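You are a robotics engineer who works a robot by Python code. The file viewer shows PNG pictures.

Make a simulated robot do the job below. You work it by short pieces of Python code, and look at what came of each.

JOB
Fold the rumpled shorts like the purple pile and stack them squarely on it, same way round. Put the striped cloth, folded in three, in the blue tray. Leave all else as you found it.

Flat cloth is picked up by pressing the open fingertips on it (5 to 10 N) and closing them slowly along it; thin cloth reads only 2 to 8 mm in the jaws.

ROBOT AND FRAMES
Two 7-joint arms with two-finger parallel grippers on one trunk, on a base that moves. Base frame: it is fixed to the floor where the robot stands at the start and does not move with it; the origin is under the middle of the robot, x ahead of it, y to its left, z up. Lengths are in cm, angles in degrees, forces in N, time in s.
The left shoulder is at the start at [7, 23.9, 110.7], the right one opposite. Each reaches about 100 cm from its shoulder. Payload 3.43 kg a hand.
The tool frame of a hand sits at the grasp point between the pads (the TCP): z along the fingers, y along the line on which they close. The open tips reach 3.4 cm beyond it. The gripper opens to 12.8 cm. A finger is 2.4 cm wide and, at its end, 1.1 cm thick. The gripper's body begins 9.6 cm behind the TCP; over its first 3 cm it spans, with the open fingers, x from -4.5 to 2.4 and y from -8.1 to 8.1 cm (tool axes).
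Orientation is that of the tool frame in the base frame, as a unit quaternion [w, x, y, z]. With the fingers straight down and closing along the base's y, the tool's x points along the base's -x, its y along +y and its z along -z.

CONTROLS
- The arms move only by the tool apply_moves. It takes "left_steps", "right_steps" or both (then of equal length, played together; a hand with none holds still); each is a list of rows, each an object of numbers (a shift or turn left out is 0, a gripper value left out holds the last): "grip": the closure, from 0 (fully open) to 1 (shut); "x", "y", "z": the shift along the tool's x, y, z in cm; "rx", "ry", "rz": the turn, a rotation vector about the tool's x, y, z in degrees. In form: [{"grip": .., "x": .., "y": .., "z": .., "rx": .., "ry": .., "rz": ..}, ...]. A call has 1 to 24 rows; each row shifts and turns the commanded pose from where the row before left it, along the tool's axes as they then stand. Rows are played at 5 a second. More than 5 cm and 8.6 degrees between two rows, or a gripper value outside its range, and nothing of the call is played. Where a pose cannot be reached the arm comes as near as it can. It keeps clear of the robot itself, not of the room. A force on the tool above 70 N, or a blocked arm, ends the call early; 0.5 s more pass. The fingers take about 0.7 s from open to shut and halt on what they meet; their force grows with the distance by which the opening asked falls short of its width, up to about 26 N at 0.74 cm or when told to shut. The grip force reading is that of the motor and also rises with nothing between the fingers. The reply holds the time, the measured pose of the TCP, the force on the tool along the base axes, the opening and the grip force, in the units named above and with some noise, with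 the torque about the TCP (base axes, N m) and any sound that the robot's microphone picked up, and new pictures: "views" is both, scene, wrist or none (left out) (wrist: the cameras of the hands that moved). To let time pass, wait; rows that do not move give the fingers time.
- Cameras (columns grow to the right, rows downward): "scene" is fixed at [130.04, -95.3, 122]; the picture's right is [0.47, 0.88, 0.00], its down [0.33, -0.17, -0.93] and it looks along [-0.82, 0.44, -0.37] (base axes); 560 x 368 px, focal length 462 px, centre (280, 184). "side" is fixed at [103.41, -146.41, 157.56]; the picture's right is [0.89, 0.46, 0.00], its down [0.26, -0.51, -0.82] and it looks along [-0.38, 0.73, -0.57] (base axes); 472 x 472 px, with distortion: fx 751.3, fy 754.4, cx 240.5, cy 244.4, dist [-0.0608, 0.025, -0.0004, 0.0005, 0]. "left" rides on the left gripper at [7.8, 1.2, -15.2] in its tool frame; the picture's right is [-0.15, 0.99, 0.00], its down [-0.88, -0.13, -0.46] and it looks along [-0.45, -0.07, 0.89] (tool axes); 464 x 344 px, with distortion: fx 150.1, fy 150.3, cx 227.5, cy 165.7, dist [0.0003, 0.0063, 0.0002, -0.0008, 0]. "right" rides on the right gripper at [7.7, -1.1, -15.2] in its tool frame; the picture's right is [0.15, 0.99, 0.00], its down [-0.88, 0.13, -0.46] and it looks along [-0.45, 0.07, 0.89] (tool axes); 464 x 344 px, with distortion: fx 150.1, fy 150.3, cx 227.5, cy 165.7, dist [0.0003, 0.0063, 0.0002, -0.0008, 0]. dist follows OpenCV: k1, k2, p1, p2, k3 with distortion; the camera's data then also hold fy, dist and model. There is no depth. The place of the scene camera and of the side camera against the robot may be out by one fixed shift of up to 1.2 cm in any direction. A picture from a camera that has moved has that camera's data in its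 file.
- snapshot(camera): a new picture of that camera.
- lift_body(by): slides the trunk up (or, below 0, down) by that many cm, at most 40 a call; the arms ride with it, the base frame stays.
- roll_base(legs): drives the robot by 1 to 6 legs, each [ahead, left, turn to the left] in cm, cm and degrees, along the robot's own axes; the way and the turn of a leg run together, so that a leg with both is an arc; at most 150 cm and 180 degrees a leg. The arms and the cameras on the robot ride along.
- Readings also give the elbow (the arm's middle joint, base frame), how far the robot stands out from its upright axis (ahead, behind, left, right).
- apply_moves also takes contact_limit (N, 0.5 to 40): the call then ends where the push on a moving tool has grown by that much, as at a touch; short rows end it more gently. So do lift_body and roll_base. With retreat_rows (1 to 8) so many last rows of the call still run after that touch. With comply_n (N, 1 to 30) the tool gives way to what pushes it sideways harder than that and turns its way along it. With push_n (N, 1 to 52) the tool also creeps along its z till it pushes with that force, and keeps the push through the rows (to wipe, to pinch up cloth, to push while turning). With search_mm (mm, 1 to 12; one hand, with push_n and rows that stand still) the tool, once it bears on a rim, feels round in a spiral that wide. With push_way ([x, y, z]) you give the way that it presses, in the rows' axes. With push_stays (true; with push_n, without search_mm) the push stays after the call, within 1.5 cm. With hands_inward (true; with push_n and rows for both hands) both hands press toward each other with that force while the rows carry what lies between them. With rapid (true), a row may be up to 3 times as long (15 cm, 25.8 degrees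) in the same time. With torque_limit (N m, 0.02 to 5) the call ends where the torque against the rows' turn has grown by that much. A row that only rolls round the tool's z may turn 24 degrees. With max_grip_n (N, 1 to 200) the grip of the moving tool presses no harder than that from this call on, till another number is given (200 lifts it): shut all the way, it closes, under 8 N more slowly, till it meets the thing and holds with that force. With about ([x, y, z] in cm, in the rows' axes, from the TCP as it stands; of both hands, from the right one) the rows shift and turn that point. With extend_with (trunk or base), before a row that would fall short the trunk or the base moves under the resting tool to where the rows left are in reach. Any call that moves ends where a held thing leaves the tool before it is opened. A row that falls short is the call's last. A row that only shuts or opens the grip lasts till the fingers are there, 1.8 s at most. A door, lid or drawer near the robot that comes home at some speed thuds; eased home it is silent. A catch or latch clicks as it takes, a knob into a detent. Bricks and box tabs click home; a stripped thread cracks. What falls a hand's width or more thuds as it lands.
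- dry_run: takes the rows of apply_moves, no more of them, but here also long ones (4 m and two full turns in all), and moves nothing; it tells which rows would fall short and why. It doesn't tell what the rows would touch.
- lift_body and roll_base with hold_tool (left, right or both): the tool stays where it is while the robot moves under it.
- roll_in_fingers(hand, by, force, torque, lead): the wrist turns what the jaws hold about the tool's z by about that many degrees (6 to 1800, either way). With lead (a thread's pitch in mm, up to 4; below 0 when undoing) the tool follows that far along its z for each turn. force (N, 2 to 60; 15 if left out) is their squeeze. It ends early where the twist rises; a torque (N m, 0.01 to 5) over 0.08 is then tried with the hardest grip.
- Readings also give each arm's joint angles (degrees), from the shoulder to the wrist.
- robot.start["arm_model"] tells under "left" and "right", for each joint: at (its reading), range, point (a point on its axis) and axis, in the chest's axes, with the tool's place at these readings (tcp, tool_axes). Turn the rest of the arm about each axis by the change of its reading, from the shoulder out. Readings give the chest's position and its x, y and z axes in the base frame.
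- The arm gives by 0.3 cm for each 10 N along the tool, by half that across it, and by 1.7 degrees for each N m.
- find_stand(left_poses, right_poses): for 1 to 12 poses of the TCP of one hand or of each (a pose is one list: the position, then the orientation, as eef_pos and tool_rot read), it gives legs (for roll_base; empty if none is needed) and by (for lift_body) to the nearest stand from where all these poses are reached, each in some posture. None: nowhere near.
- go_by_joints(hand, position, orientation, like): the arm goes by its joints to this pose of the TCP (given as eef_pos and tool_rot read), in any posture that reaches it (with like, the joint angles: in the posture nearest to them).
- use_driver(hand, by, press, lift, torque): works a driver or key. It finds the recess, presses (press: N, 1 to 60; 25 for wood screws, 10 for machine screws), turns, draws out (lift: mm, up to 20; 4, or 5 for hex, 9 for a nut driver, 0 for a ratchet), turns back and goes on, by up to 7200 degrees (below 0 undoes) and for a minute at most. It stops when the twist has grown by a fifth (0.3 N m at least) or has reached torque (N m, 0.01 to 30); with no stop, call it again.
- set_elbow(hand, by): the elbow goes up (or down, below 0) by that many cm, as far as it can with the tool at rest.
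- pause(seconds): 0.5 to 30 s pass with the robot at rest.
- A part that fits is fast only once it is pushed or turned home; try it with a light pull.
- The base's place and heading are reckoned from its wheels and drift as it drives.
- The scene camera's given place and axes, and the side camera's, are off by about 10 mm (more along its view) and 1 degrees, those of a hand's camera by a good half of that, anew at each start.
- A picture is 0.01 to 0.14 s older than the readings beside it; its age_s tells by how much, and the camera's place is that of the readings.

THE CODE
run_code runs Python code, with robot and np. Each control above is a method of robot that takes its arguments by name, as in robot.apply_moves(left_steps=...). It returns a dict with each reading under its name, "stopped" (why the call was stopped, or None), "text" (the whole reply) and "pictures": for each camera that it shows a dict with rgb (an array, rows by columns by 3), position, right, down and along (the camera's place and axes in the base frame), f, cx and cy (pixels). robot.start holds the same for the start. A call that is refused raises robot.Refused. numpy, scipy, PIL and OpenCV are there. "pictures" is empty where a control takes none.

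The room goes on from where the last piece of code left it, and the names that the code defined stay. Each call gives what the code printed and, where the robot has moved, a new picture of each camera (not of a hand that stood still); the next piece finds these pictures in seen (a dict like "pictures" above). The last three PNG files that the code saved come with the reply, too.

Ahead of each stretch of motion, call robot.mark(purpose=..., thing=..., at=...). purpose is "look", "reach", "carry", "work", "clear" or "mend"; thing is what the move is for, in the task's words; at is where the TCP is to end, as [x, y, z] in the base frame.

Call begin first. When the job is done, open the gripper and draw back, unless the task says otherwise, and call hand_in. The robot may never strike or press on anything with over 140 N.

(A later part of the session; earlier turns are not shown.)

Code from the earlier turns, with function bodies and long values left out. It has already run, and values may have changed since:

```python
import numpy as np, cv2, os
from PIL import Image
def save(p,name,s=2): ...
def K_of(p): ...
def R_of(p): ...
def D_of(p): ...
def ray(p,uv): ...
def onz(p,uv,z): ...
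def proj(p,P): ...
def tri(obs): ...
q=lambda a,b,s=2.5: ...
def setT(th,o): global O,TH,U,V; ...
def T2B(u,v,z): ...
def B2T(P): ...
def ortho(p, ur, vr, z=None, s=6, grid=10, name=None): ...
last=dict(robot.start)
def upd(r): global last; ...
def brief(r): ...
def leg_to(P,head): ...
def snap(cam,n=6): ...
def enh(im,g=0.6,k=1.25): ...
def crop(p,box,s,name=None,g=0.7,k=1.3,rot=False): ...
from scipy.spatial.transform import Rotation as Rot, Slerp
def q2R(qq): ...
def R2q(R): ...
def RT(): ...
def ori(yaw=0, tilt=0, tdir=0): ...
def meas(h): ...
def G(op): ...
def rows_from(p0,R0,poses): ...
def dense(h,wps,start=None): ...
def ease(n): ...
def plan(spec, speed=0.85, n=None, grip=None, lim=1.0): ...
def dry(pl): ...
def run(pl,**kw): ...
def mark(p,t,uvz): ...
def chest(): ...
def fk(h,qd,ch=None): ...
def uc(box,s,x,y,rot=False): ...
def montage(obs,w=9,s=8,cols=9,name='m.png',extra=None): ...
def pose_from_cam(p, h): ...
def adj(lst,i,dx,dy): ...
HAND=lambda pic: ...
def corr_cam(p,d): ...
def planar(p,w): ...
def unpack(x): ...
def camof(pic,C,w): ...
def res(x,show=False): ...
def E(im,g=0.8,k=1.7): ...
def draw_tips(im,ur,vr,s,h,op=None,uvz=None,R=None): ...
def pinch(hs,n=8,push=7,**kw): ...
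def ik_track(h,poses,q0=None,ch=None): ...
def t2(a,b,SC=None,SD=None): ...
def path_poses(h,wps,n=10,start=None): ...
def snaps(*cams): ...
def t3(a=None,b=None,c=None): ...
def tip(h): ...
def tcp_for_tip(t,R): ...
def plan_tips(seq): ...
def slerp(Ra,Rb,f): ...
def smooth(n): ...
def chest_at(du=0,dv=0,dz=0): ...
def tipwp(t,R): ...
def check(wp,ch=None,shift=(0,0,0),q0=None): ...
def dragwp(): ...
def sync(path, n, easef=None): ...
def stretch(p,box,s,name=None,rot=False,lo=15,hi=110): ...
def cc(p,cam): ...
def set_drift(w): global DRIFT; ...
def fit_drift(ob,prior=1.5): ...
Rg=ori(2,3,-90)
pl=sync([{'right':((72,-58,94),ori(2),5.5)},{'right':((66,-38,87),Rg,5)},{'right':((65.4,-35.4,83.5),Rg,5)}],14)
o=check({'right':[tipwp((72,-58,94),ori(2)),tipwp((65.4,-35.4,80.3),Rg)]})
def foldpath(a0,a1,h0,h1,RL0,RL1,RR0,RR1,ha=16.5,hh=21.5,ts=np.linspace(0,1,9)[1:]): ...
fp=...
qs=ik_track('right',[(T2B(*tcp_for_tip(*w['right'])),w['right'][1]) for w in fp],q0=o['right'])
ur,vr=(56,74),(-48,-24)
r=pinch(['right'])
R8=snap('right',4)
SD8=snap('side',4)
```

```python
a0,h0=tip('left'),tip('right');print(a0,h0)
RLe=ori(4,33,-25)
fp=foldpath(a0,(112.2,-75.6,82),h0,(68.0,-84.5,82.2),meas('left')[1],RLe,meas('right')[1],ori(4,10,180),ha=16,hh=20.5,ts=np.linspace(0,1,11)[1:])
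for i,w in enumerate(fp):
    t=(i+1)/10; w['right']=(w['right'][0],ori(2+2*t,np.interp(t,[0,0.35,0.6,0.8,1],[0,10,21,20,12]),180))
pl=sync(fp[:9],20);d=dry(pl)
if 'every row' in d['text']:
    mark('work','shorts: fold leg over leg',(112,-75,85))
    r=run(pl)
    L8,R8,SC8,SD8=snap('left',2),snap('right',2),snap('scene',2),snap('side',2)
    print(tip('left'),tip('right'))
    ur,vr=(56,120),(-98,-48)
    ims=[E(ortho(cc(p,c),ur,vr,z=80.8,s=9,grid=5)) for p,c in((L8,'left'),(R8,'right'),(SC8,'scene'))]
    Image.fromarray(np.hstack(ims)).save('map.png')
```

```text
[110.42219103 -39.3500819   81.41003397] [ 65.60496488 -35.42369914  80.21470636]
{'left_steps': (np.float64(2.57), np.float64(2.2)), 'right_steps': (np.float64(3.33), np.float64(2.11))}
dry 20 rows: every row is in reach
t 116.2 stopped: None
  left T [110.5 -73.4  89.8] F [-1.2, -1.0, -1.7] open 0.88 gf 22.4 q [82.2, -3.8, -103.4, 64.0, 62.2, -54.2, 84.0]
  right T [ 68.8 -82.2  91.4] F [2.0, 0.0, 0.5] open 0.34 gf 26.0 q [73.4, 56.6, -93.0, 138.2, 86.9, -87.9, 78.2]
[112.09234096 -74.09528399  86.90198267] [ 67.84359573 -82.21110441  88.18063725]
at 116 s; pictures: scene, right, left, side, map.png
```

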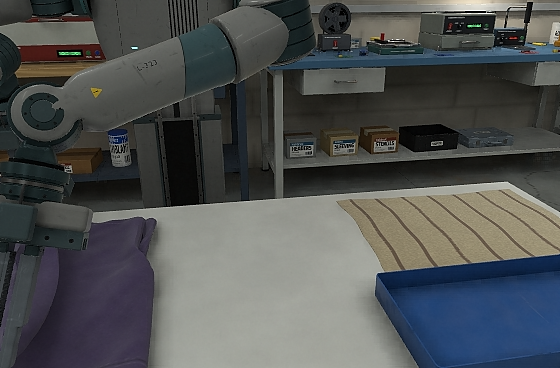

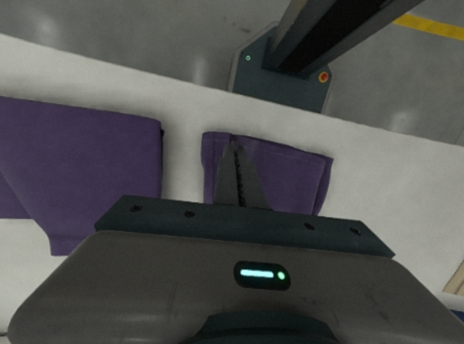

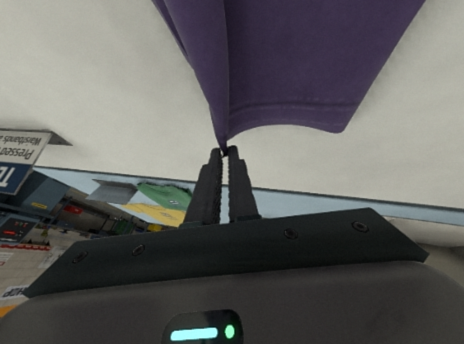

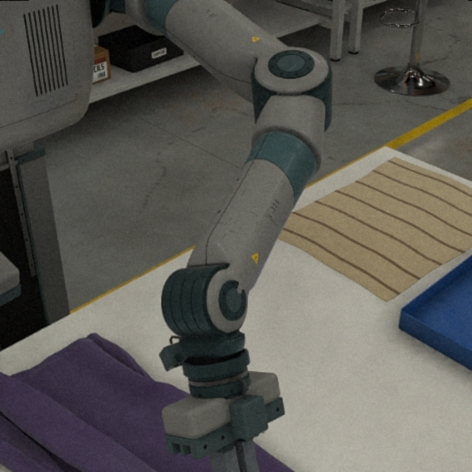

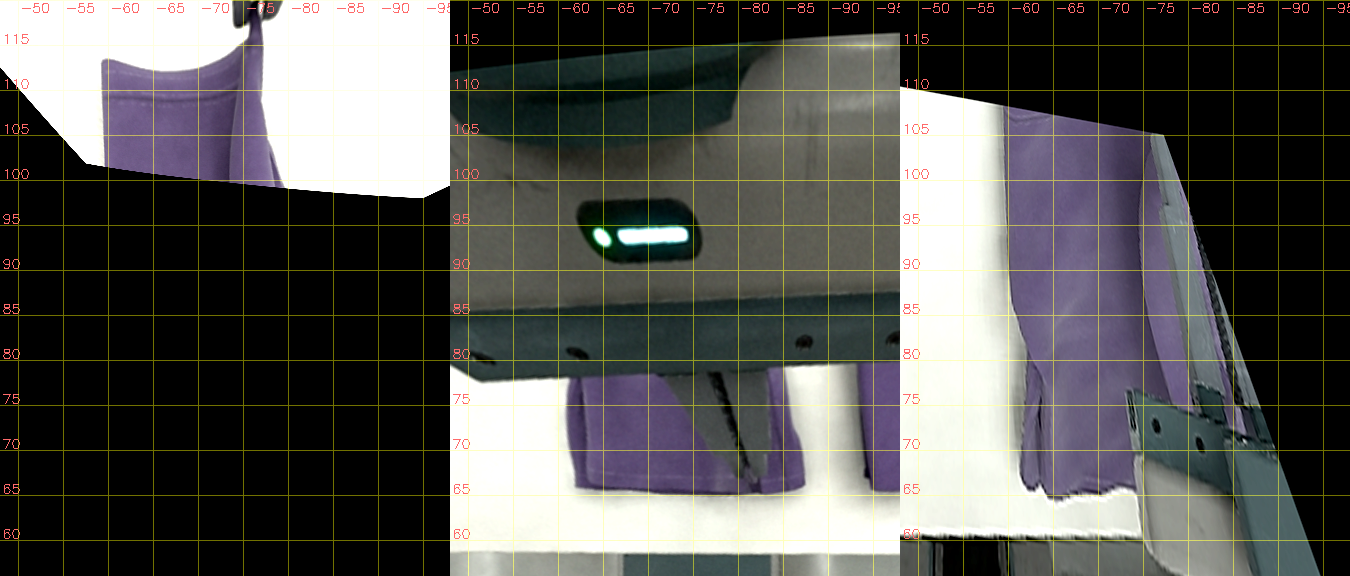

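```python
L8,R8,SC8,SD8=snap('left',6),snap('right',6),snap('scene',6),snap('side',6)
stretch(L8,(130,0,400,175),5,'l3.png',True,15,130)
Image.fromarray(np.hstack([stretch(SC8,(0,200,170,368),4.2,None,False,15,120)[:700],stretch(SD8,(0,322,170,472),4.7,None,False,15,120)[:700]])).save('sc1.png')
stretch(R8,(180,110,350,225),7,'r2.png',True,15,130);
```

```text
at 116 s; pictures: l3.png, sc1.png, r2.png
```

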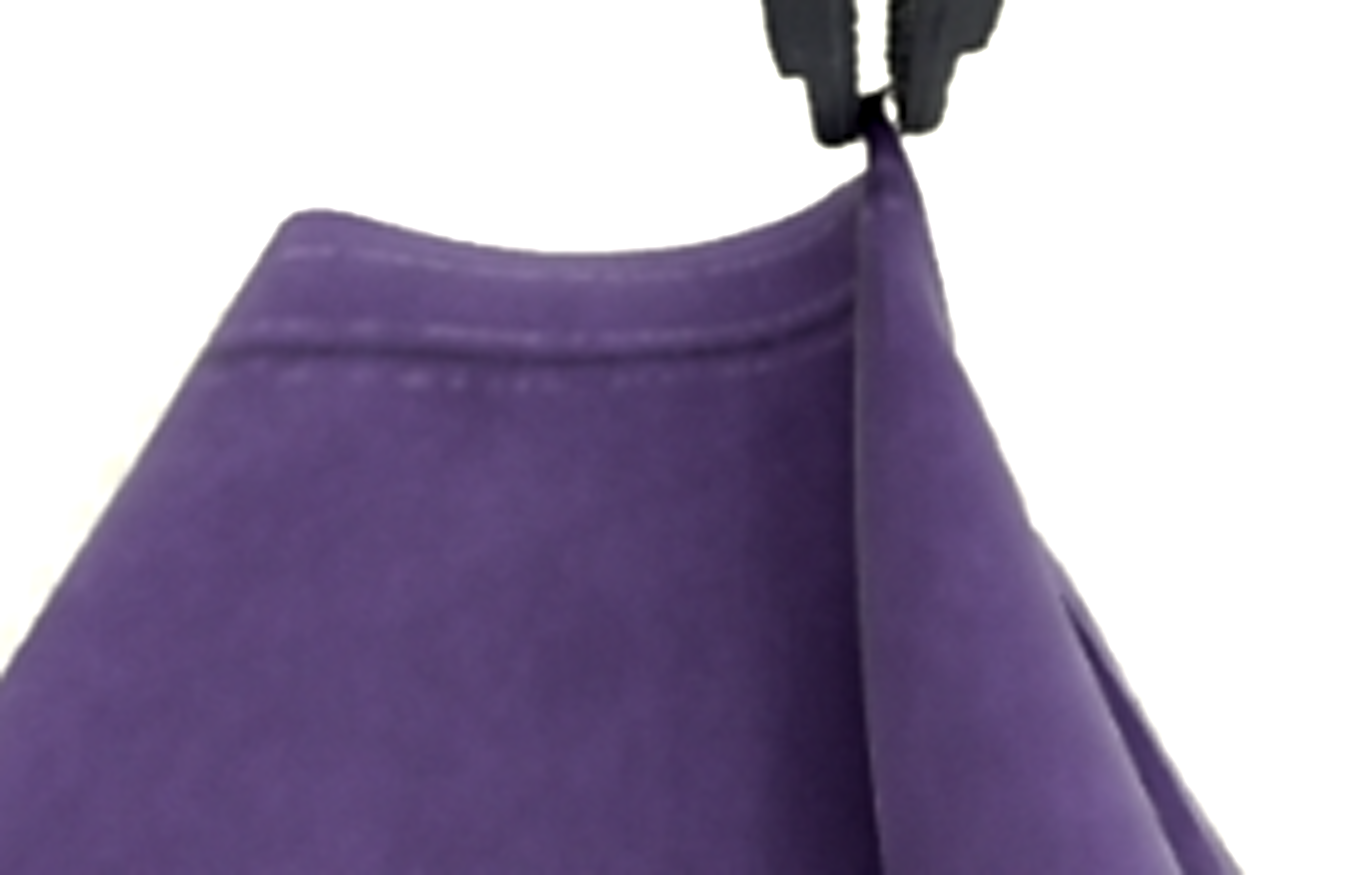

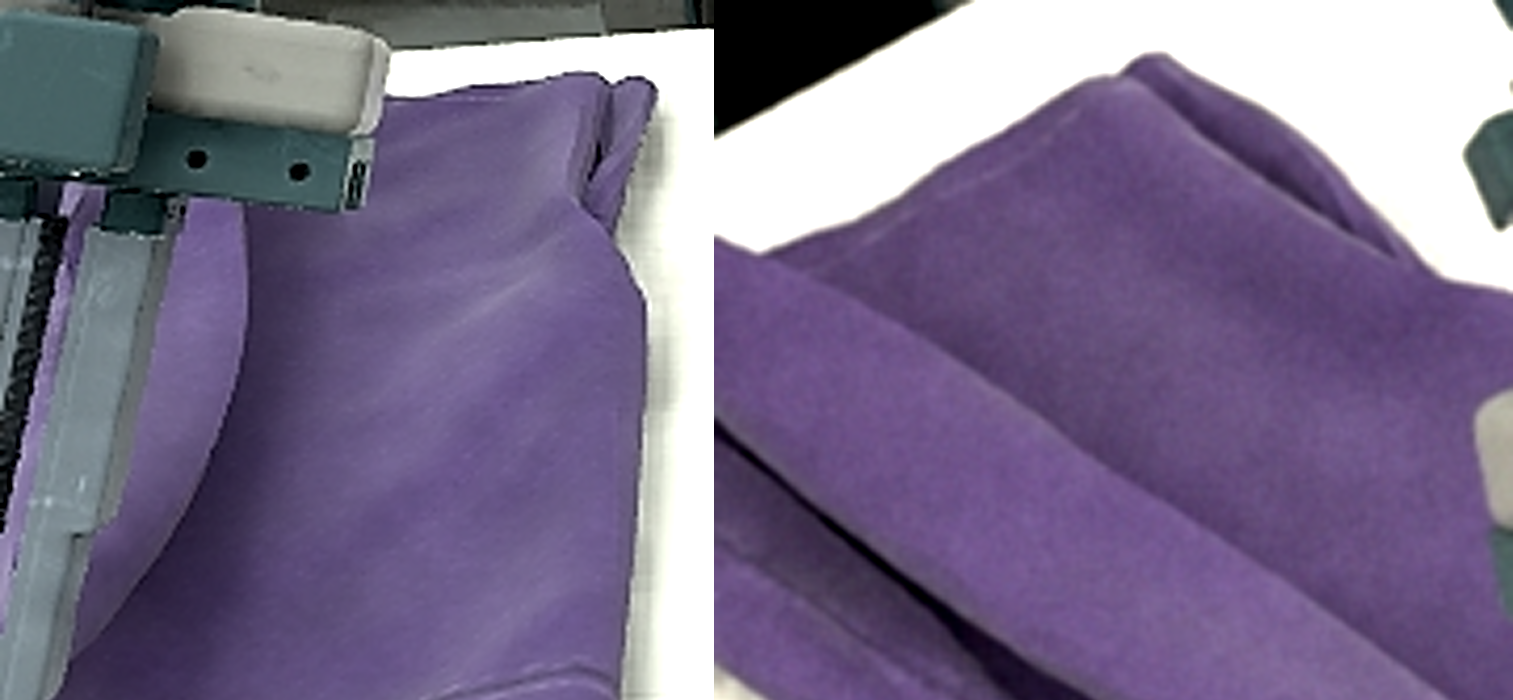

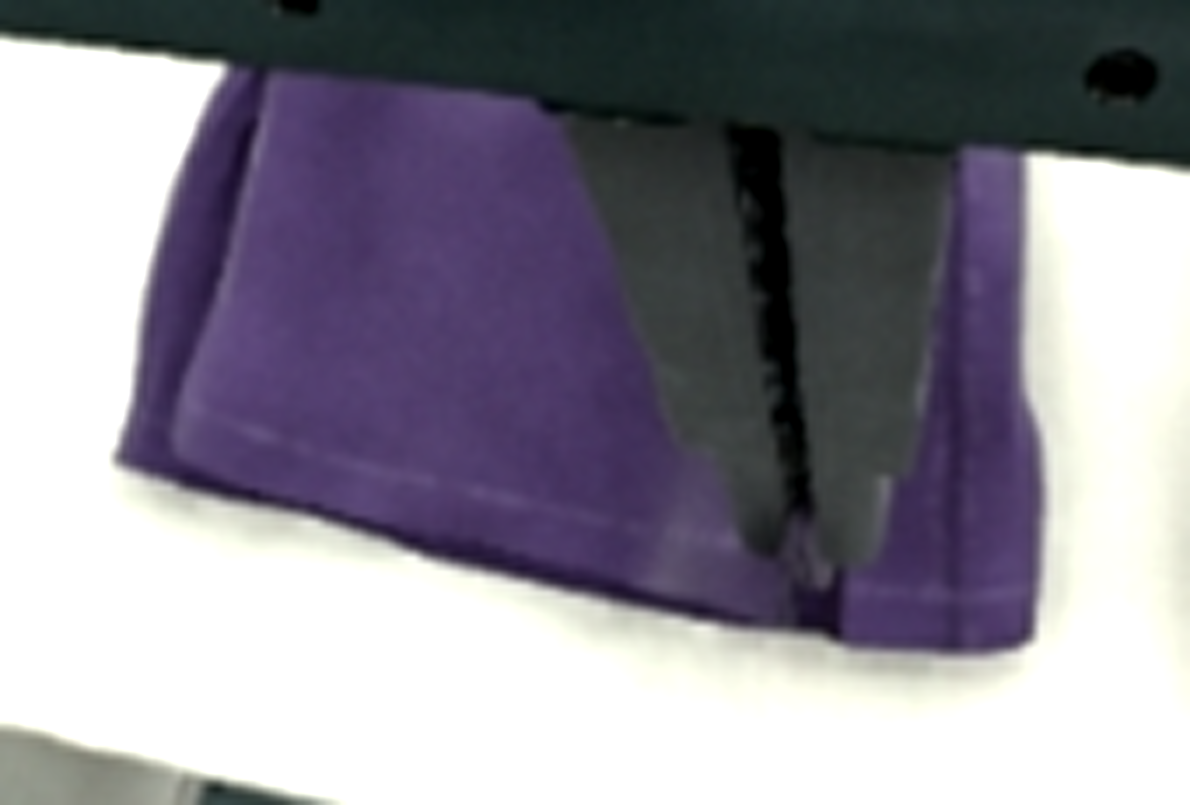

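```python
RLe=ori(4,35,10);RRe=RT()*Rot.from_euler('y',8,degrees=True)*RT().inv()*ori(4,32,94)
print(B2T(RRe.apply([0,0,1])+O).round(2))
pl=sync([{'left':((112.6,-75.6,84.5),slerp(meas('left')[1],RLe,0.6)),'right':((68.0,-84.6,85.0),slerp(meas('right')[1],RRe,0.6))},
         {'left':((112.6,-76.0,82.4),RLe),'right':((68.2,-85.4,82.8),RRe)}],7);d=dry(pl)
if 'every row' in d['text']:
    mark('work','shorts: fold leg over leg',(111,-76,85))
    r=run(pl)
    L8,R8,SC8,SD8=snap('left',3),snap('right',3),snap('scene',3),snap('side',3)
    stretch(L8,(130,0,400,175),5,'l3.png',True,15,130)
    Image.fromarray(np.hstack([stretch(SC8,(0,200,170,368),4.2,None,False,15,120)[:700],stretch(SD8,(0,322,170,472),4.7,None,False,15,120)[:700]])).save('sc1.png')
    stretch(R8,(130,110,350,225),6,'r2.png',True,15,130);
```

```text
[-0.15  0.53 -0.83]
{'left_steps': (np.float64(1.0), np.float64(3.32)), 'right_steps': (np.float64(1.4), np.float64(5.4))}
dry 7 rows: every row is in reach
t 118.1 stopped: None
  left T [110.8 -76.3  85.2] F [-0.7, -2.3, -0.5] open 0.89 gf 22.6 q [77.1, -21.4, -110.9, 40.2, 57.0, -63.8, 81.8]
  right T [ 68.7 -87.1  85.7] F [1.4, -0.8, 1.6] open 0.34 gf 25.4 q [57.6, 79.3, -91.6, 127.7, 97.3, -51.5, 34.6]
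at 118 s; pictures: scene, right, left, side, l3.png, sc1.png, r2.png
```

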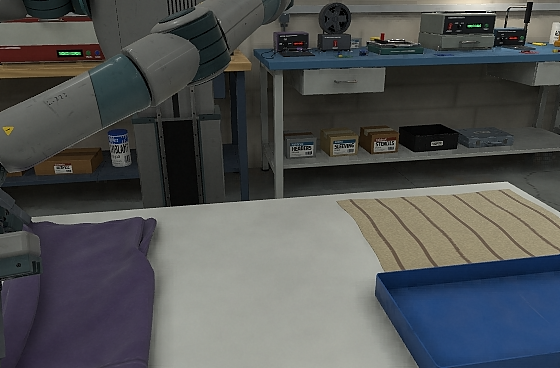

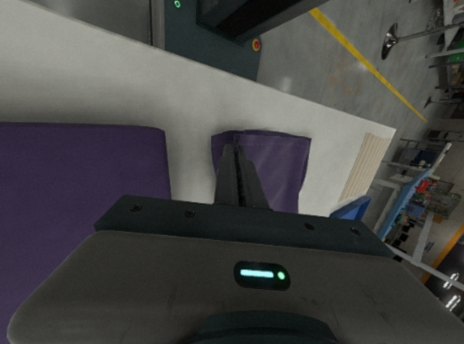

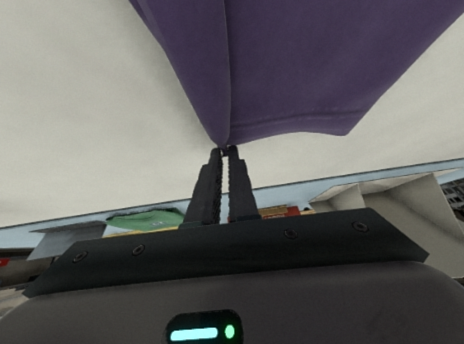

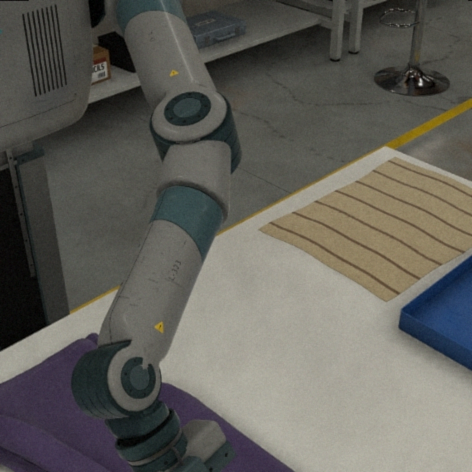

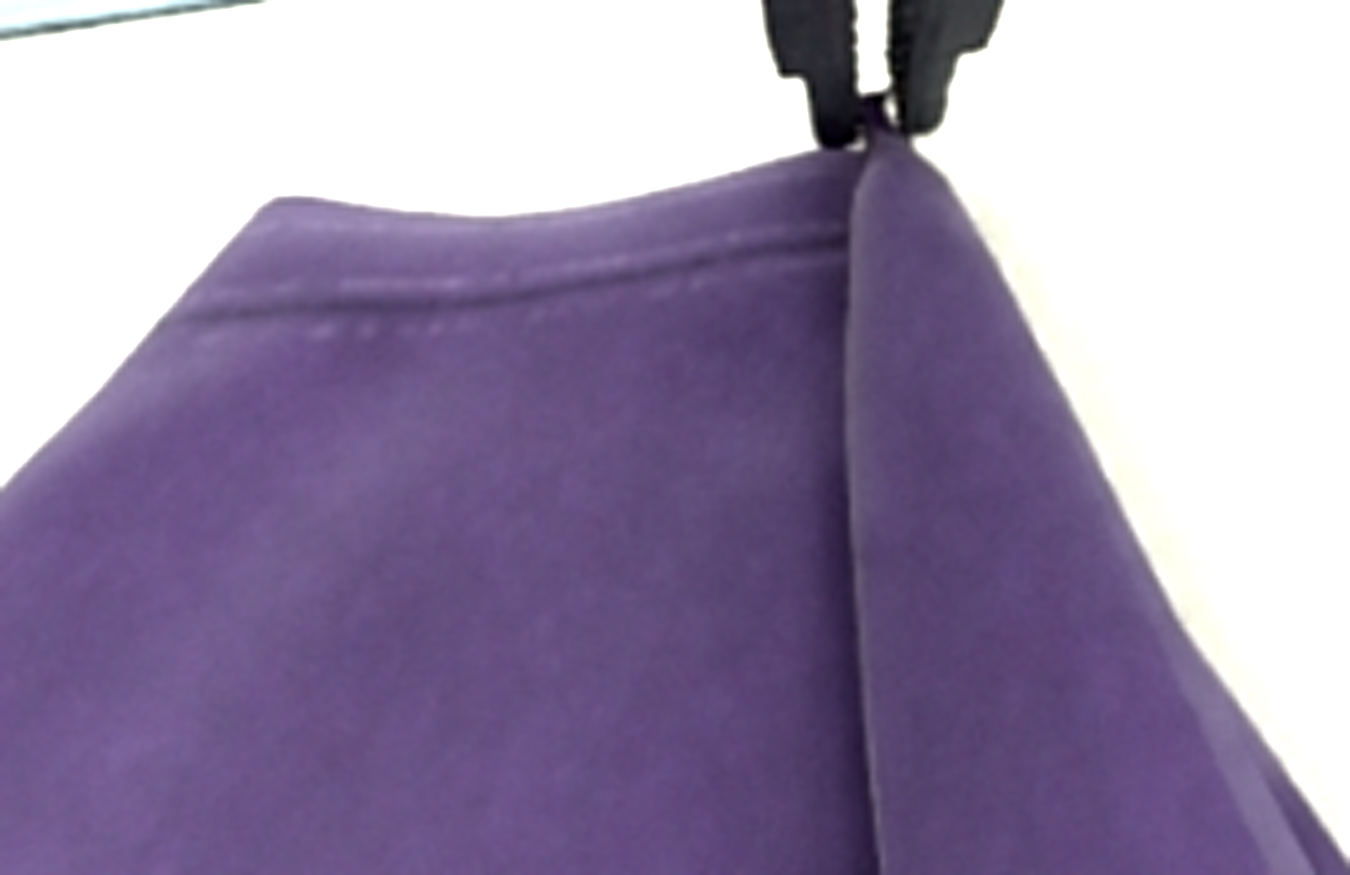

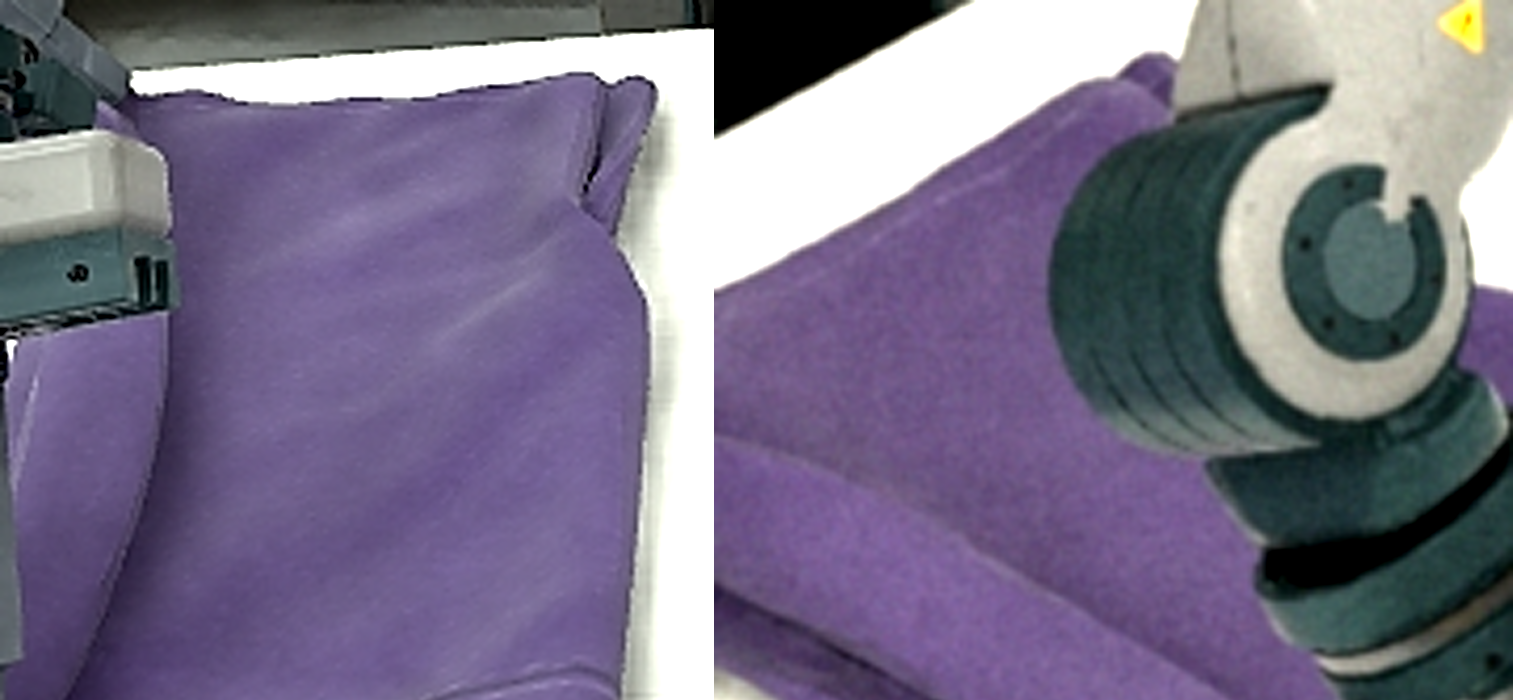

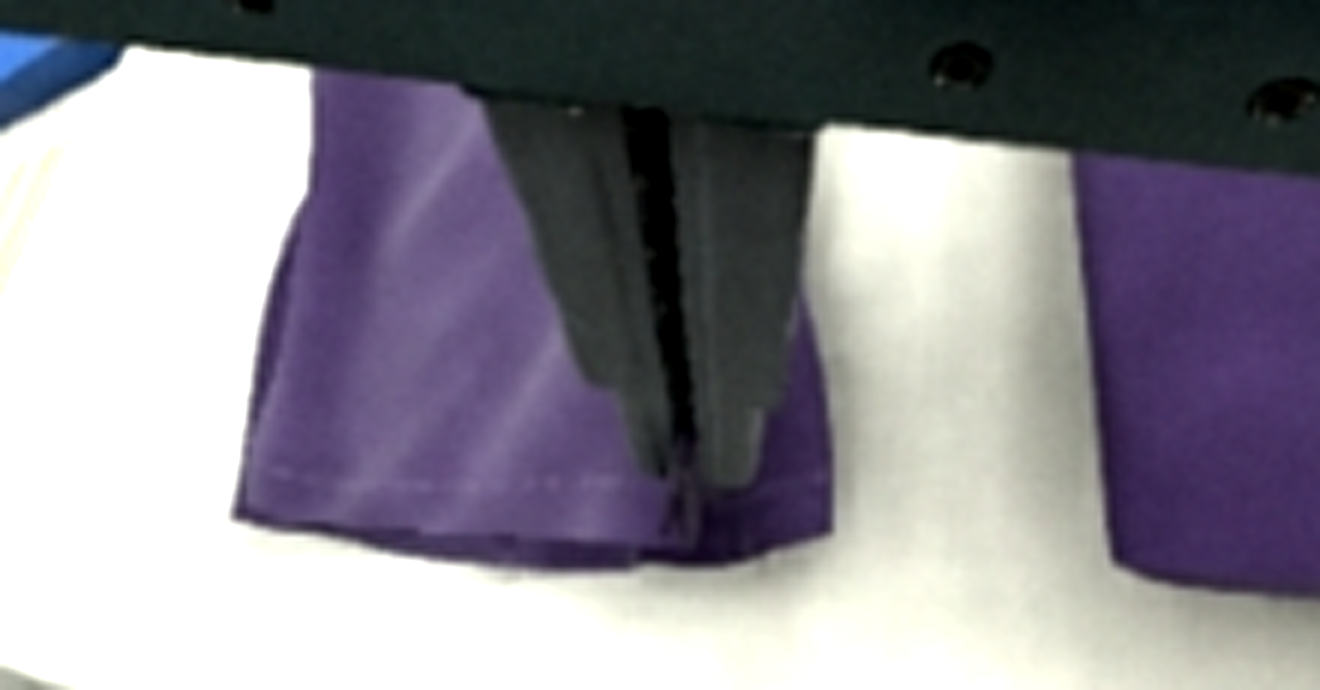

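```python
mark('clear','shorts',(108,-74,93))
pl=sync([{'left':((112.6,-76.3,83.0),RLe,3.5),'right':((68.0,-86.2,83.3),RRe,3.5)},
         {'left':((112.0,-76.0,86.0),RLe,4.5),'right':((68.5,-87.5,86.0),RRe,4.5)},
         {'left':((108,-72,91),ori(-5,28,5),5),'right':((71,-88,91),ori(12,20,100),5)}],8);d=dry(pl)
if 'every row' in d['text']:
    r=run(pl)
    mark('reach','shorts: folded-in strip and cross-fold line',(87,-80,98))
    pl=sync([{'left':((98,-62,96),ori(-45,12,0),7),'right':((80,-86,95),ori(50,8,100),7)},
         {'left':((86,-54,97),ori(-87),8),'right':((87,-81,95),ori(93),9)}],12);d=dry(pl)
    if 'every row' in d['text']: r=run(pl)
    L9,R9,SC9,SD9=snap('left',5),snap('right',5),snap('scene',5),snap('side',5)
    ur,vr=(58,118),(-98,-52)
    ims=[E(ortho(cc(p,c),ur,vr,z=81.5,s=10,grid=5)) for p,c in((L9,'left'),(R9,'right'),(SC9,'scene'))]
    Image.fromarray(np.hstack(ims)).save('map.png')
```

```text
{'left_steps': (np.float64(2.1), np.float64(2.23)), 'right_steps': (np.float64(2.12), np.float64(3.5))}
dry 8 rows: every row is in reach
t 120.3 stopped: None
  left T [106.3 -72.2  93.9] F [-0.1, -1.5, -1.5] open 4.88 gf 0.1 q [88.9, -8.2, -106.9, 69.0, 65.4, -71.8, 80.6]
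  right T [ 71.2 -89.3  94.2] F [1.1, -0.8, 1.0] open 4.85 gf 0.1 q [66.9, 81.8, -83.3, 136.9, 90.7, -67.1, 40.0]
{'left_steps': (np.float64(2.88), np.float64(7.89)), 'right_steps': (np.float64(2.13), np.float64(7.89))}
dry 12 rows: every row is in reach
t 123.5 stopped: None
  left T [ 85.9 -54.  100.5] F [0.3, 0.0, 0.1] open 8.08 gf 0.1 q [98.2, 20.6, -102.2, 113.2, 93.3, -78.4, 4.2]
  right T [ 87.  -80.9  98.4] F [0.9, -0.3, -0.3] open 8.86 gf 0.0 q [82.7, 49.6, -86.2, 120.6, 84.5, -91.2, -22.0]
at 124 s; pictures: scene, right, left, side, map.png
```

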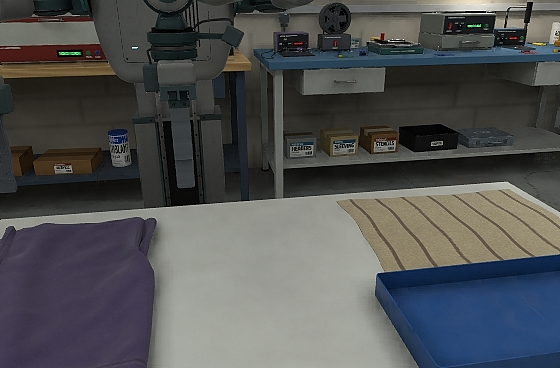

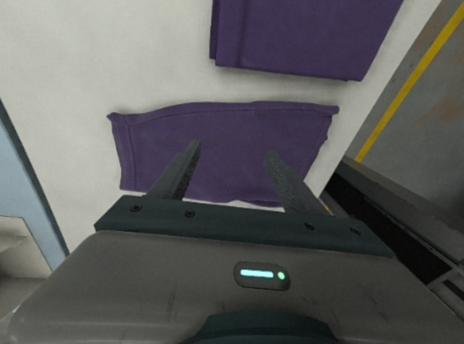

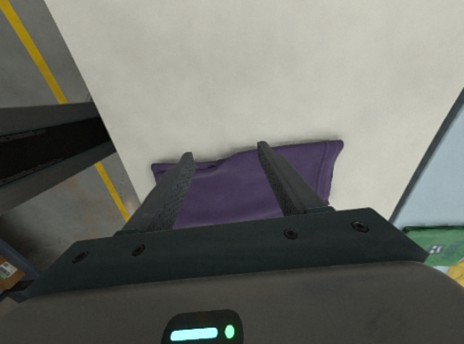

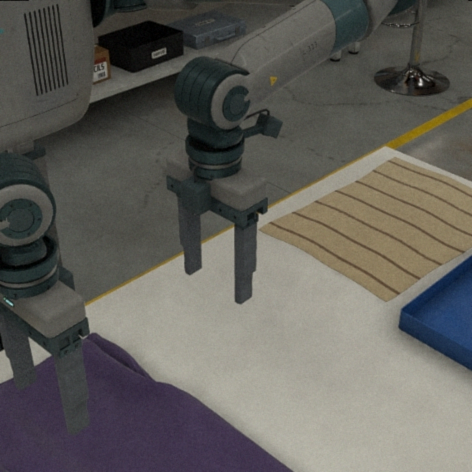

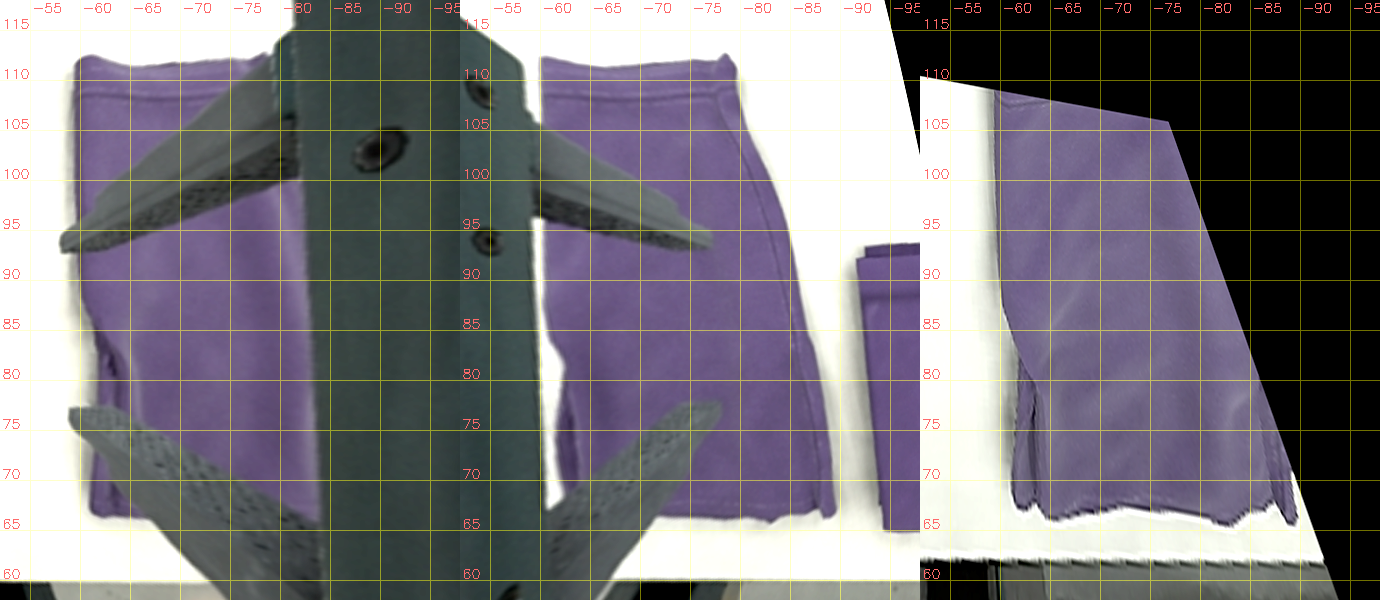

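```python
ur,vr=(60,116),(-96,-54)
Image.fromarray(np.hstack([E(ortho(cc(p,c),ur,vr,z=81.2,s=15,grid=5)) for p,c in((L9,'left'),(R9,'right'))])).save('map.png')
stretch(R9,(95,60,355,220),5,'r2.png',False,15,120)
RLp,RRp=ori(-88),ori(92)
pl=sync([{'left':((85.8,-63,88),RLp,9.2),'right':((86.4,-81,88),RRp,9.2)},{'left':((85.8,-65,83.5),RLp,9.2),'right':((86.4,-81,83.5),RRp,9.2)}],6);d=dry(pl)
```

```text
{'left_steps': (np.float64(3.66), np.float64(0.26)), 'right_steps': (np.float64(3.0), np.float64(0.28))}
dry 6 rows: every row is in reach
at 124 s; pictures: scene, side, map.png, r2.png
```

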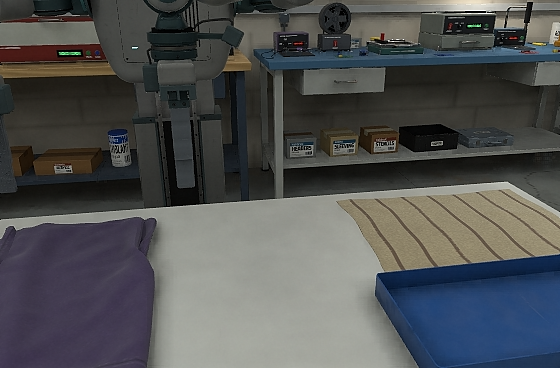

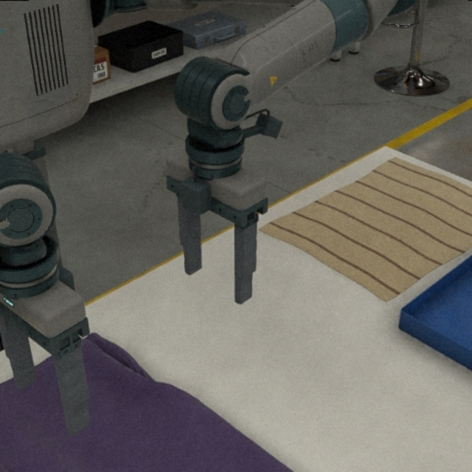

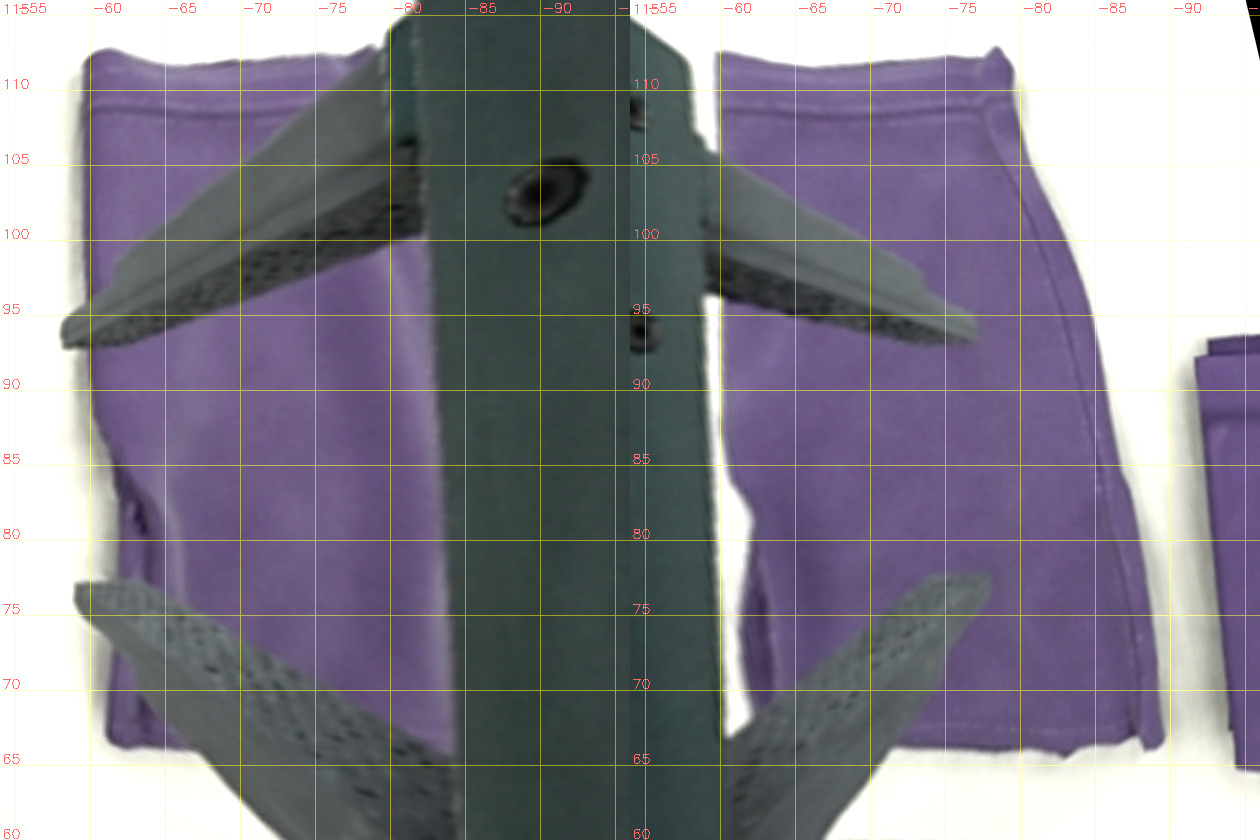

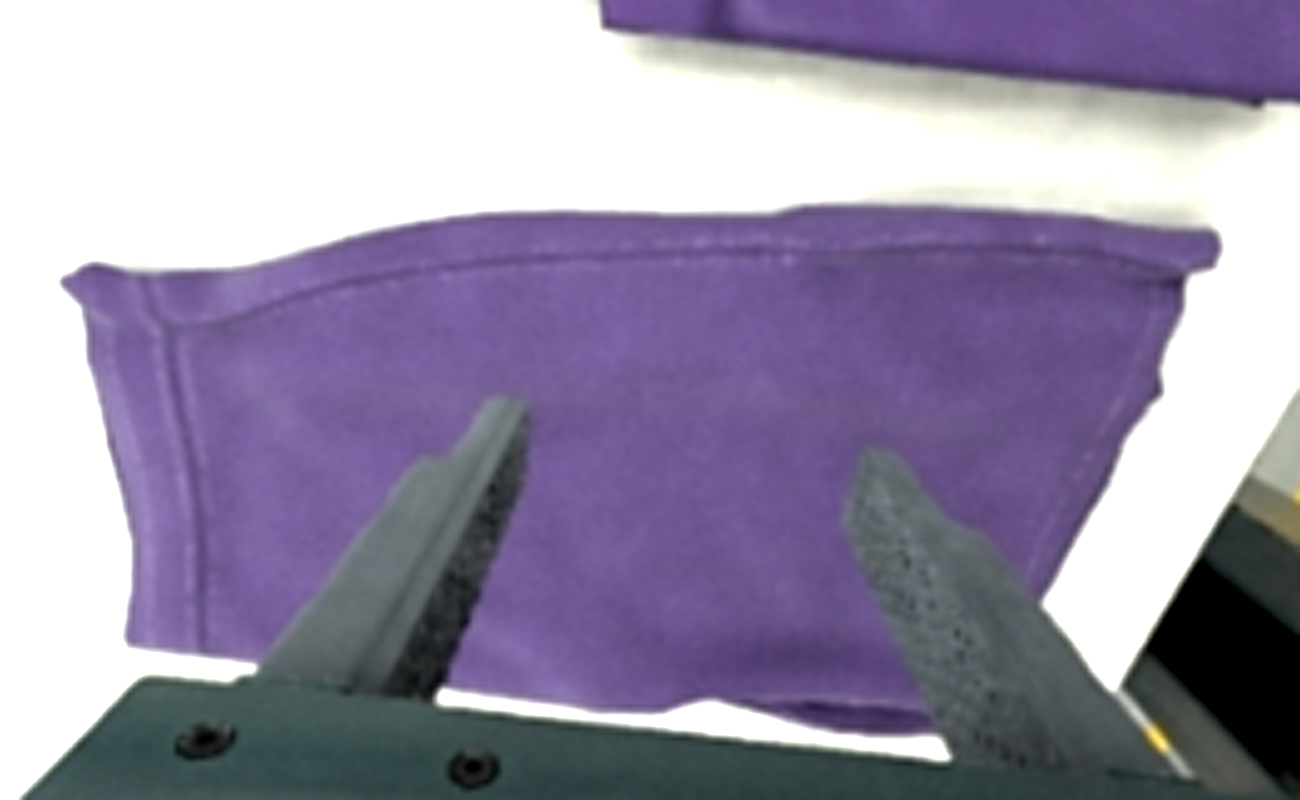

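```python
RLp,RRp=ori(-89),ori(91)
mark('reach','shorts: cross-fold line',(85.8,-73,84.2))
pl=sync([{'left':((85.7,-63.5,88),RLp,9.2),'right':((86.0,-80.8,88),RRp,9.2)},{'left':((85.7,-65.2,83.5),RLp,9.2),'right':((86.0,-80.8,83.5),RRp,9.2)},{'left':((85.7,-65.2,81.9),RLp,9.2),'right':((86.0,-80.8,81.9),RRp,9.2)}],8)
r=run(pl)
r=upd(robot.apply_moves(left_steps=[dict(z=0.35)]*6,right_steps=[dict(z=0.35)]*6,contact_limit=4));brief(r)
mark('work','shorts: pinch up the cross fold',(85.8,-73,84.2))
def pinch(hs,n=8,push=7,pre=2,**kw):
    pl={}
    for h in hs:
        g0=G(last[h+'_opening']); pl[h+'_steps']=[dict()]*pre+[dict(grip=float(g0+(1-g0)*(i+1)/n)) for i in range(n)]+[dict(grip=1.0)]
    r=upd(robot.apply_moves(**pl,push_n=push,**kw));brief(r);return r
r=pinch(['left','right'],n=12,push=8,pre=4)
L10,R10,SC10,SD10=snap('left',4),snap('right',4),snap('scene',4),snap('side',4)
Image.fromarray(np.vstack([stretch(L10,(100,70,360,220),5,None,False,15,130),stretch(R10,(100,70,360,220),5,None,False,15,130)])).save('m.png')
stretch(SC10,(0,200,220,368),5,'sc1.png',False,15,130);
```

```text
{'left_steps': (np.float64(2.97), np.float64(0.41)), 'right_steps': (np.float64(2.78), np.float64(0.42))}
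t 125.7 stopped: None
  left T [ 85.8 -65.2  85.3] F [-0.2, 0.1, 0.6] open 9.18 gf 0.0 q [84.8, 3.6, -109.7, 96.3, 82.0, -70.9, 5.9]
  right T [ 86.  -80.8  85.4] F [0.6, 0.0, 1.0] open 9.14 gf 0.0 q [71.0, 48.5, -92.3, 116.8, 70.9, -81.1, -20.8]
t 127.4 stopped: stopped in row 6 (left hand): the force on the tool changed by as much as was asked; the commanded pose now lies on the row's line, as far along as the tool got
  left T [ 85.8 -65.2  84. ] F [-0.2, 0.3, 3.1] open 9.17 gf 0.0 q [83.5, 3.4, -110.2, 95.3, 80.9, -70.4, 5.6]
  right T [ 86.  -80.8  84. ] F [0.2, 1.1, 3.7] open 9.14 gf 0.0 q [69.7, 48.2, -92.5, 115.7, 69.8, -80.1, -21.2]
t 133.4 stopped: None
  left T [ 85.8 -65.2  84. ] F [-2.0, 1.4, 6.9] open 0.97 gf 25.7 q [83.3, 3.3, -110.0, 94.9, 81.1, -70.7, 5.0]
  right T [ 85.9 -80.8  84.1] F [0.9, 0.0, 8.0] open 0.98 gf 26.3 q [69.4, 48.2, -92.3, 115.9, 69.4, -80.1, -21.0]
at 134 s; pictures: scene, right, left, side, m.png, sc1.png
```

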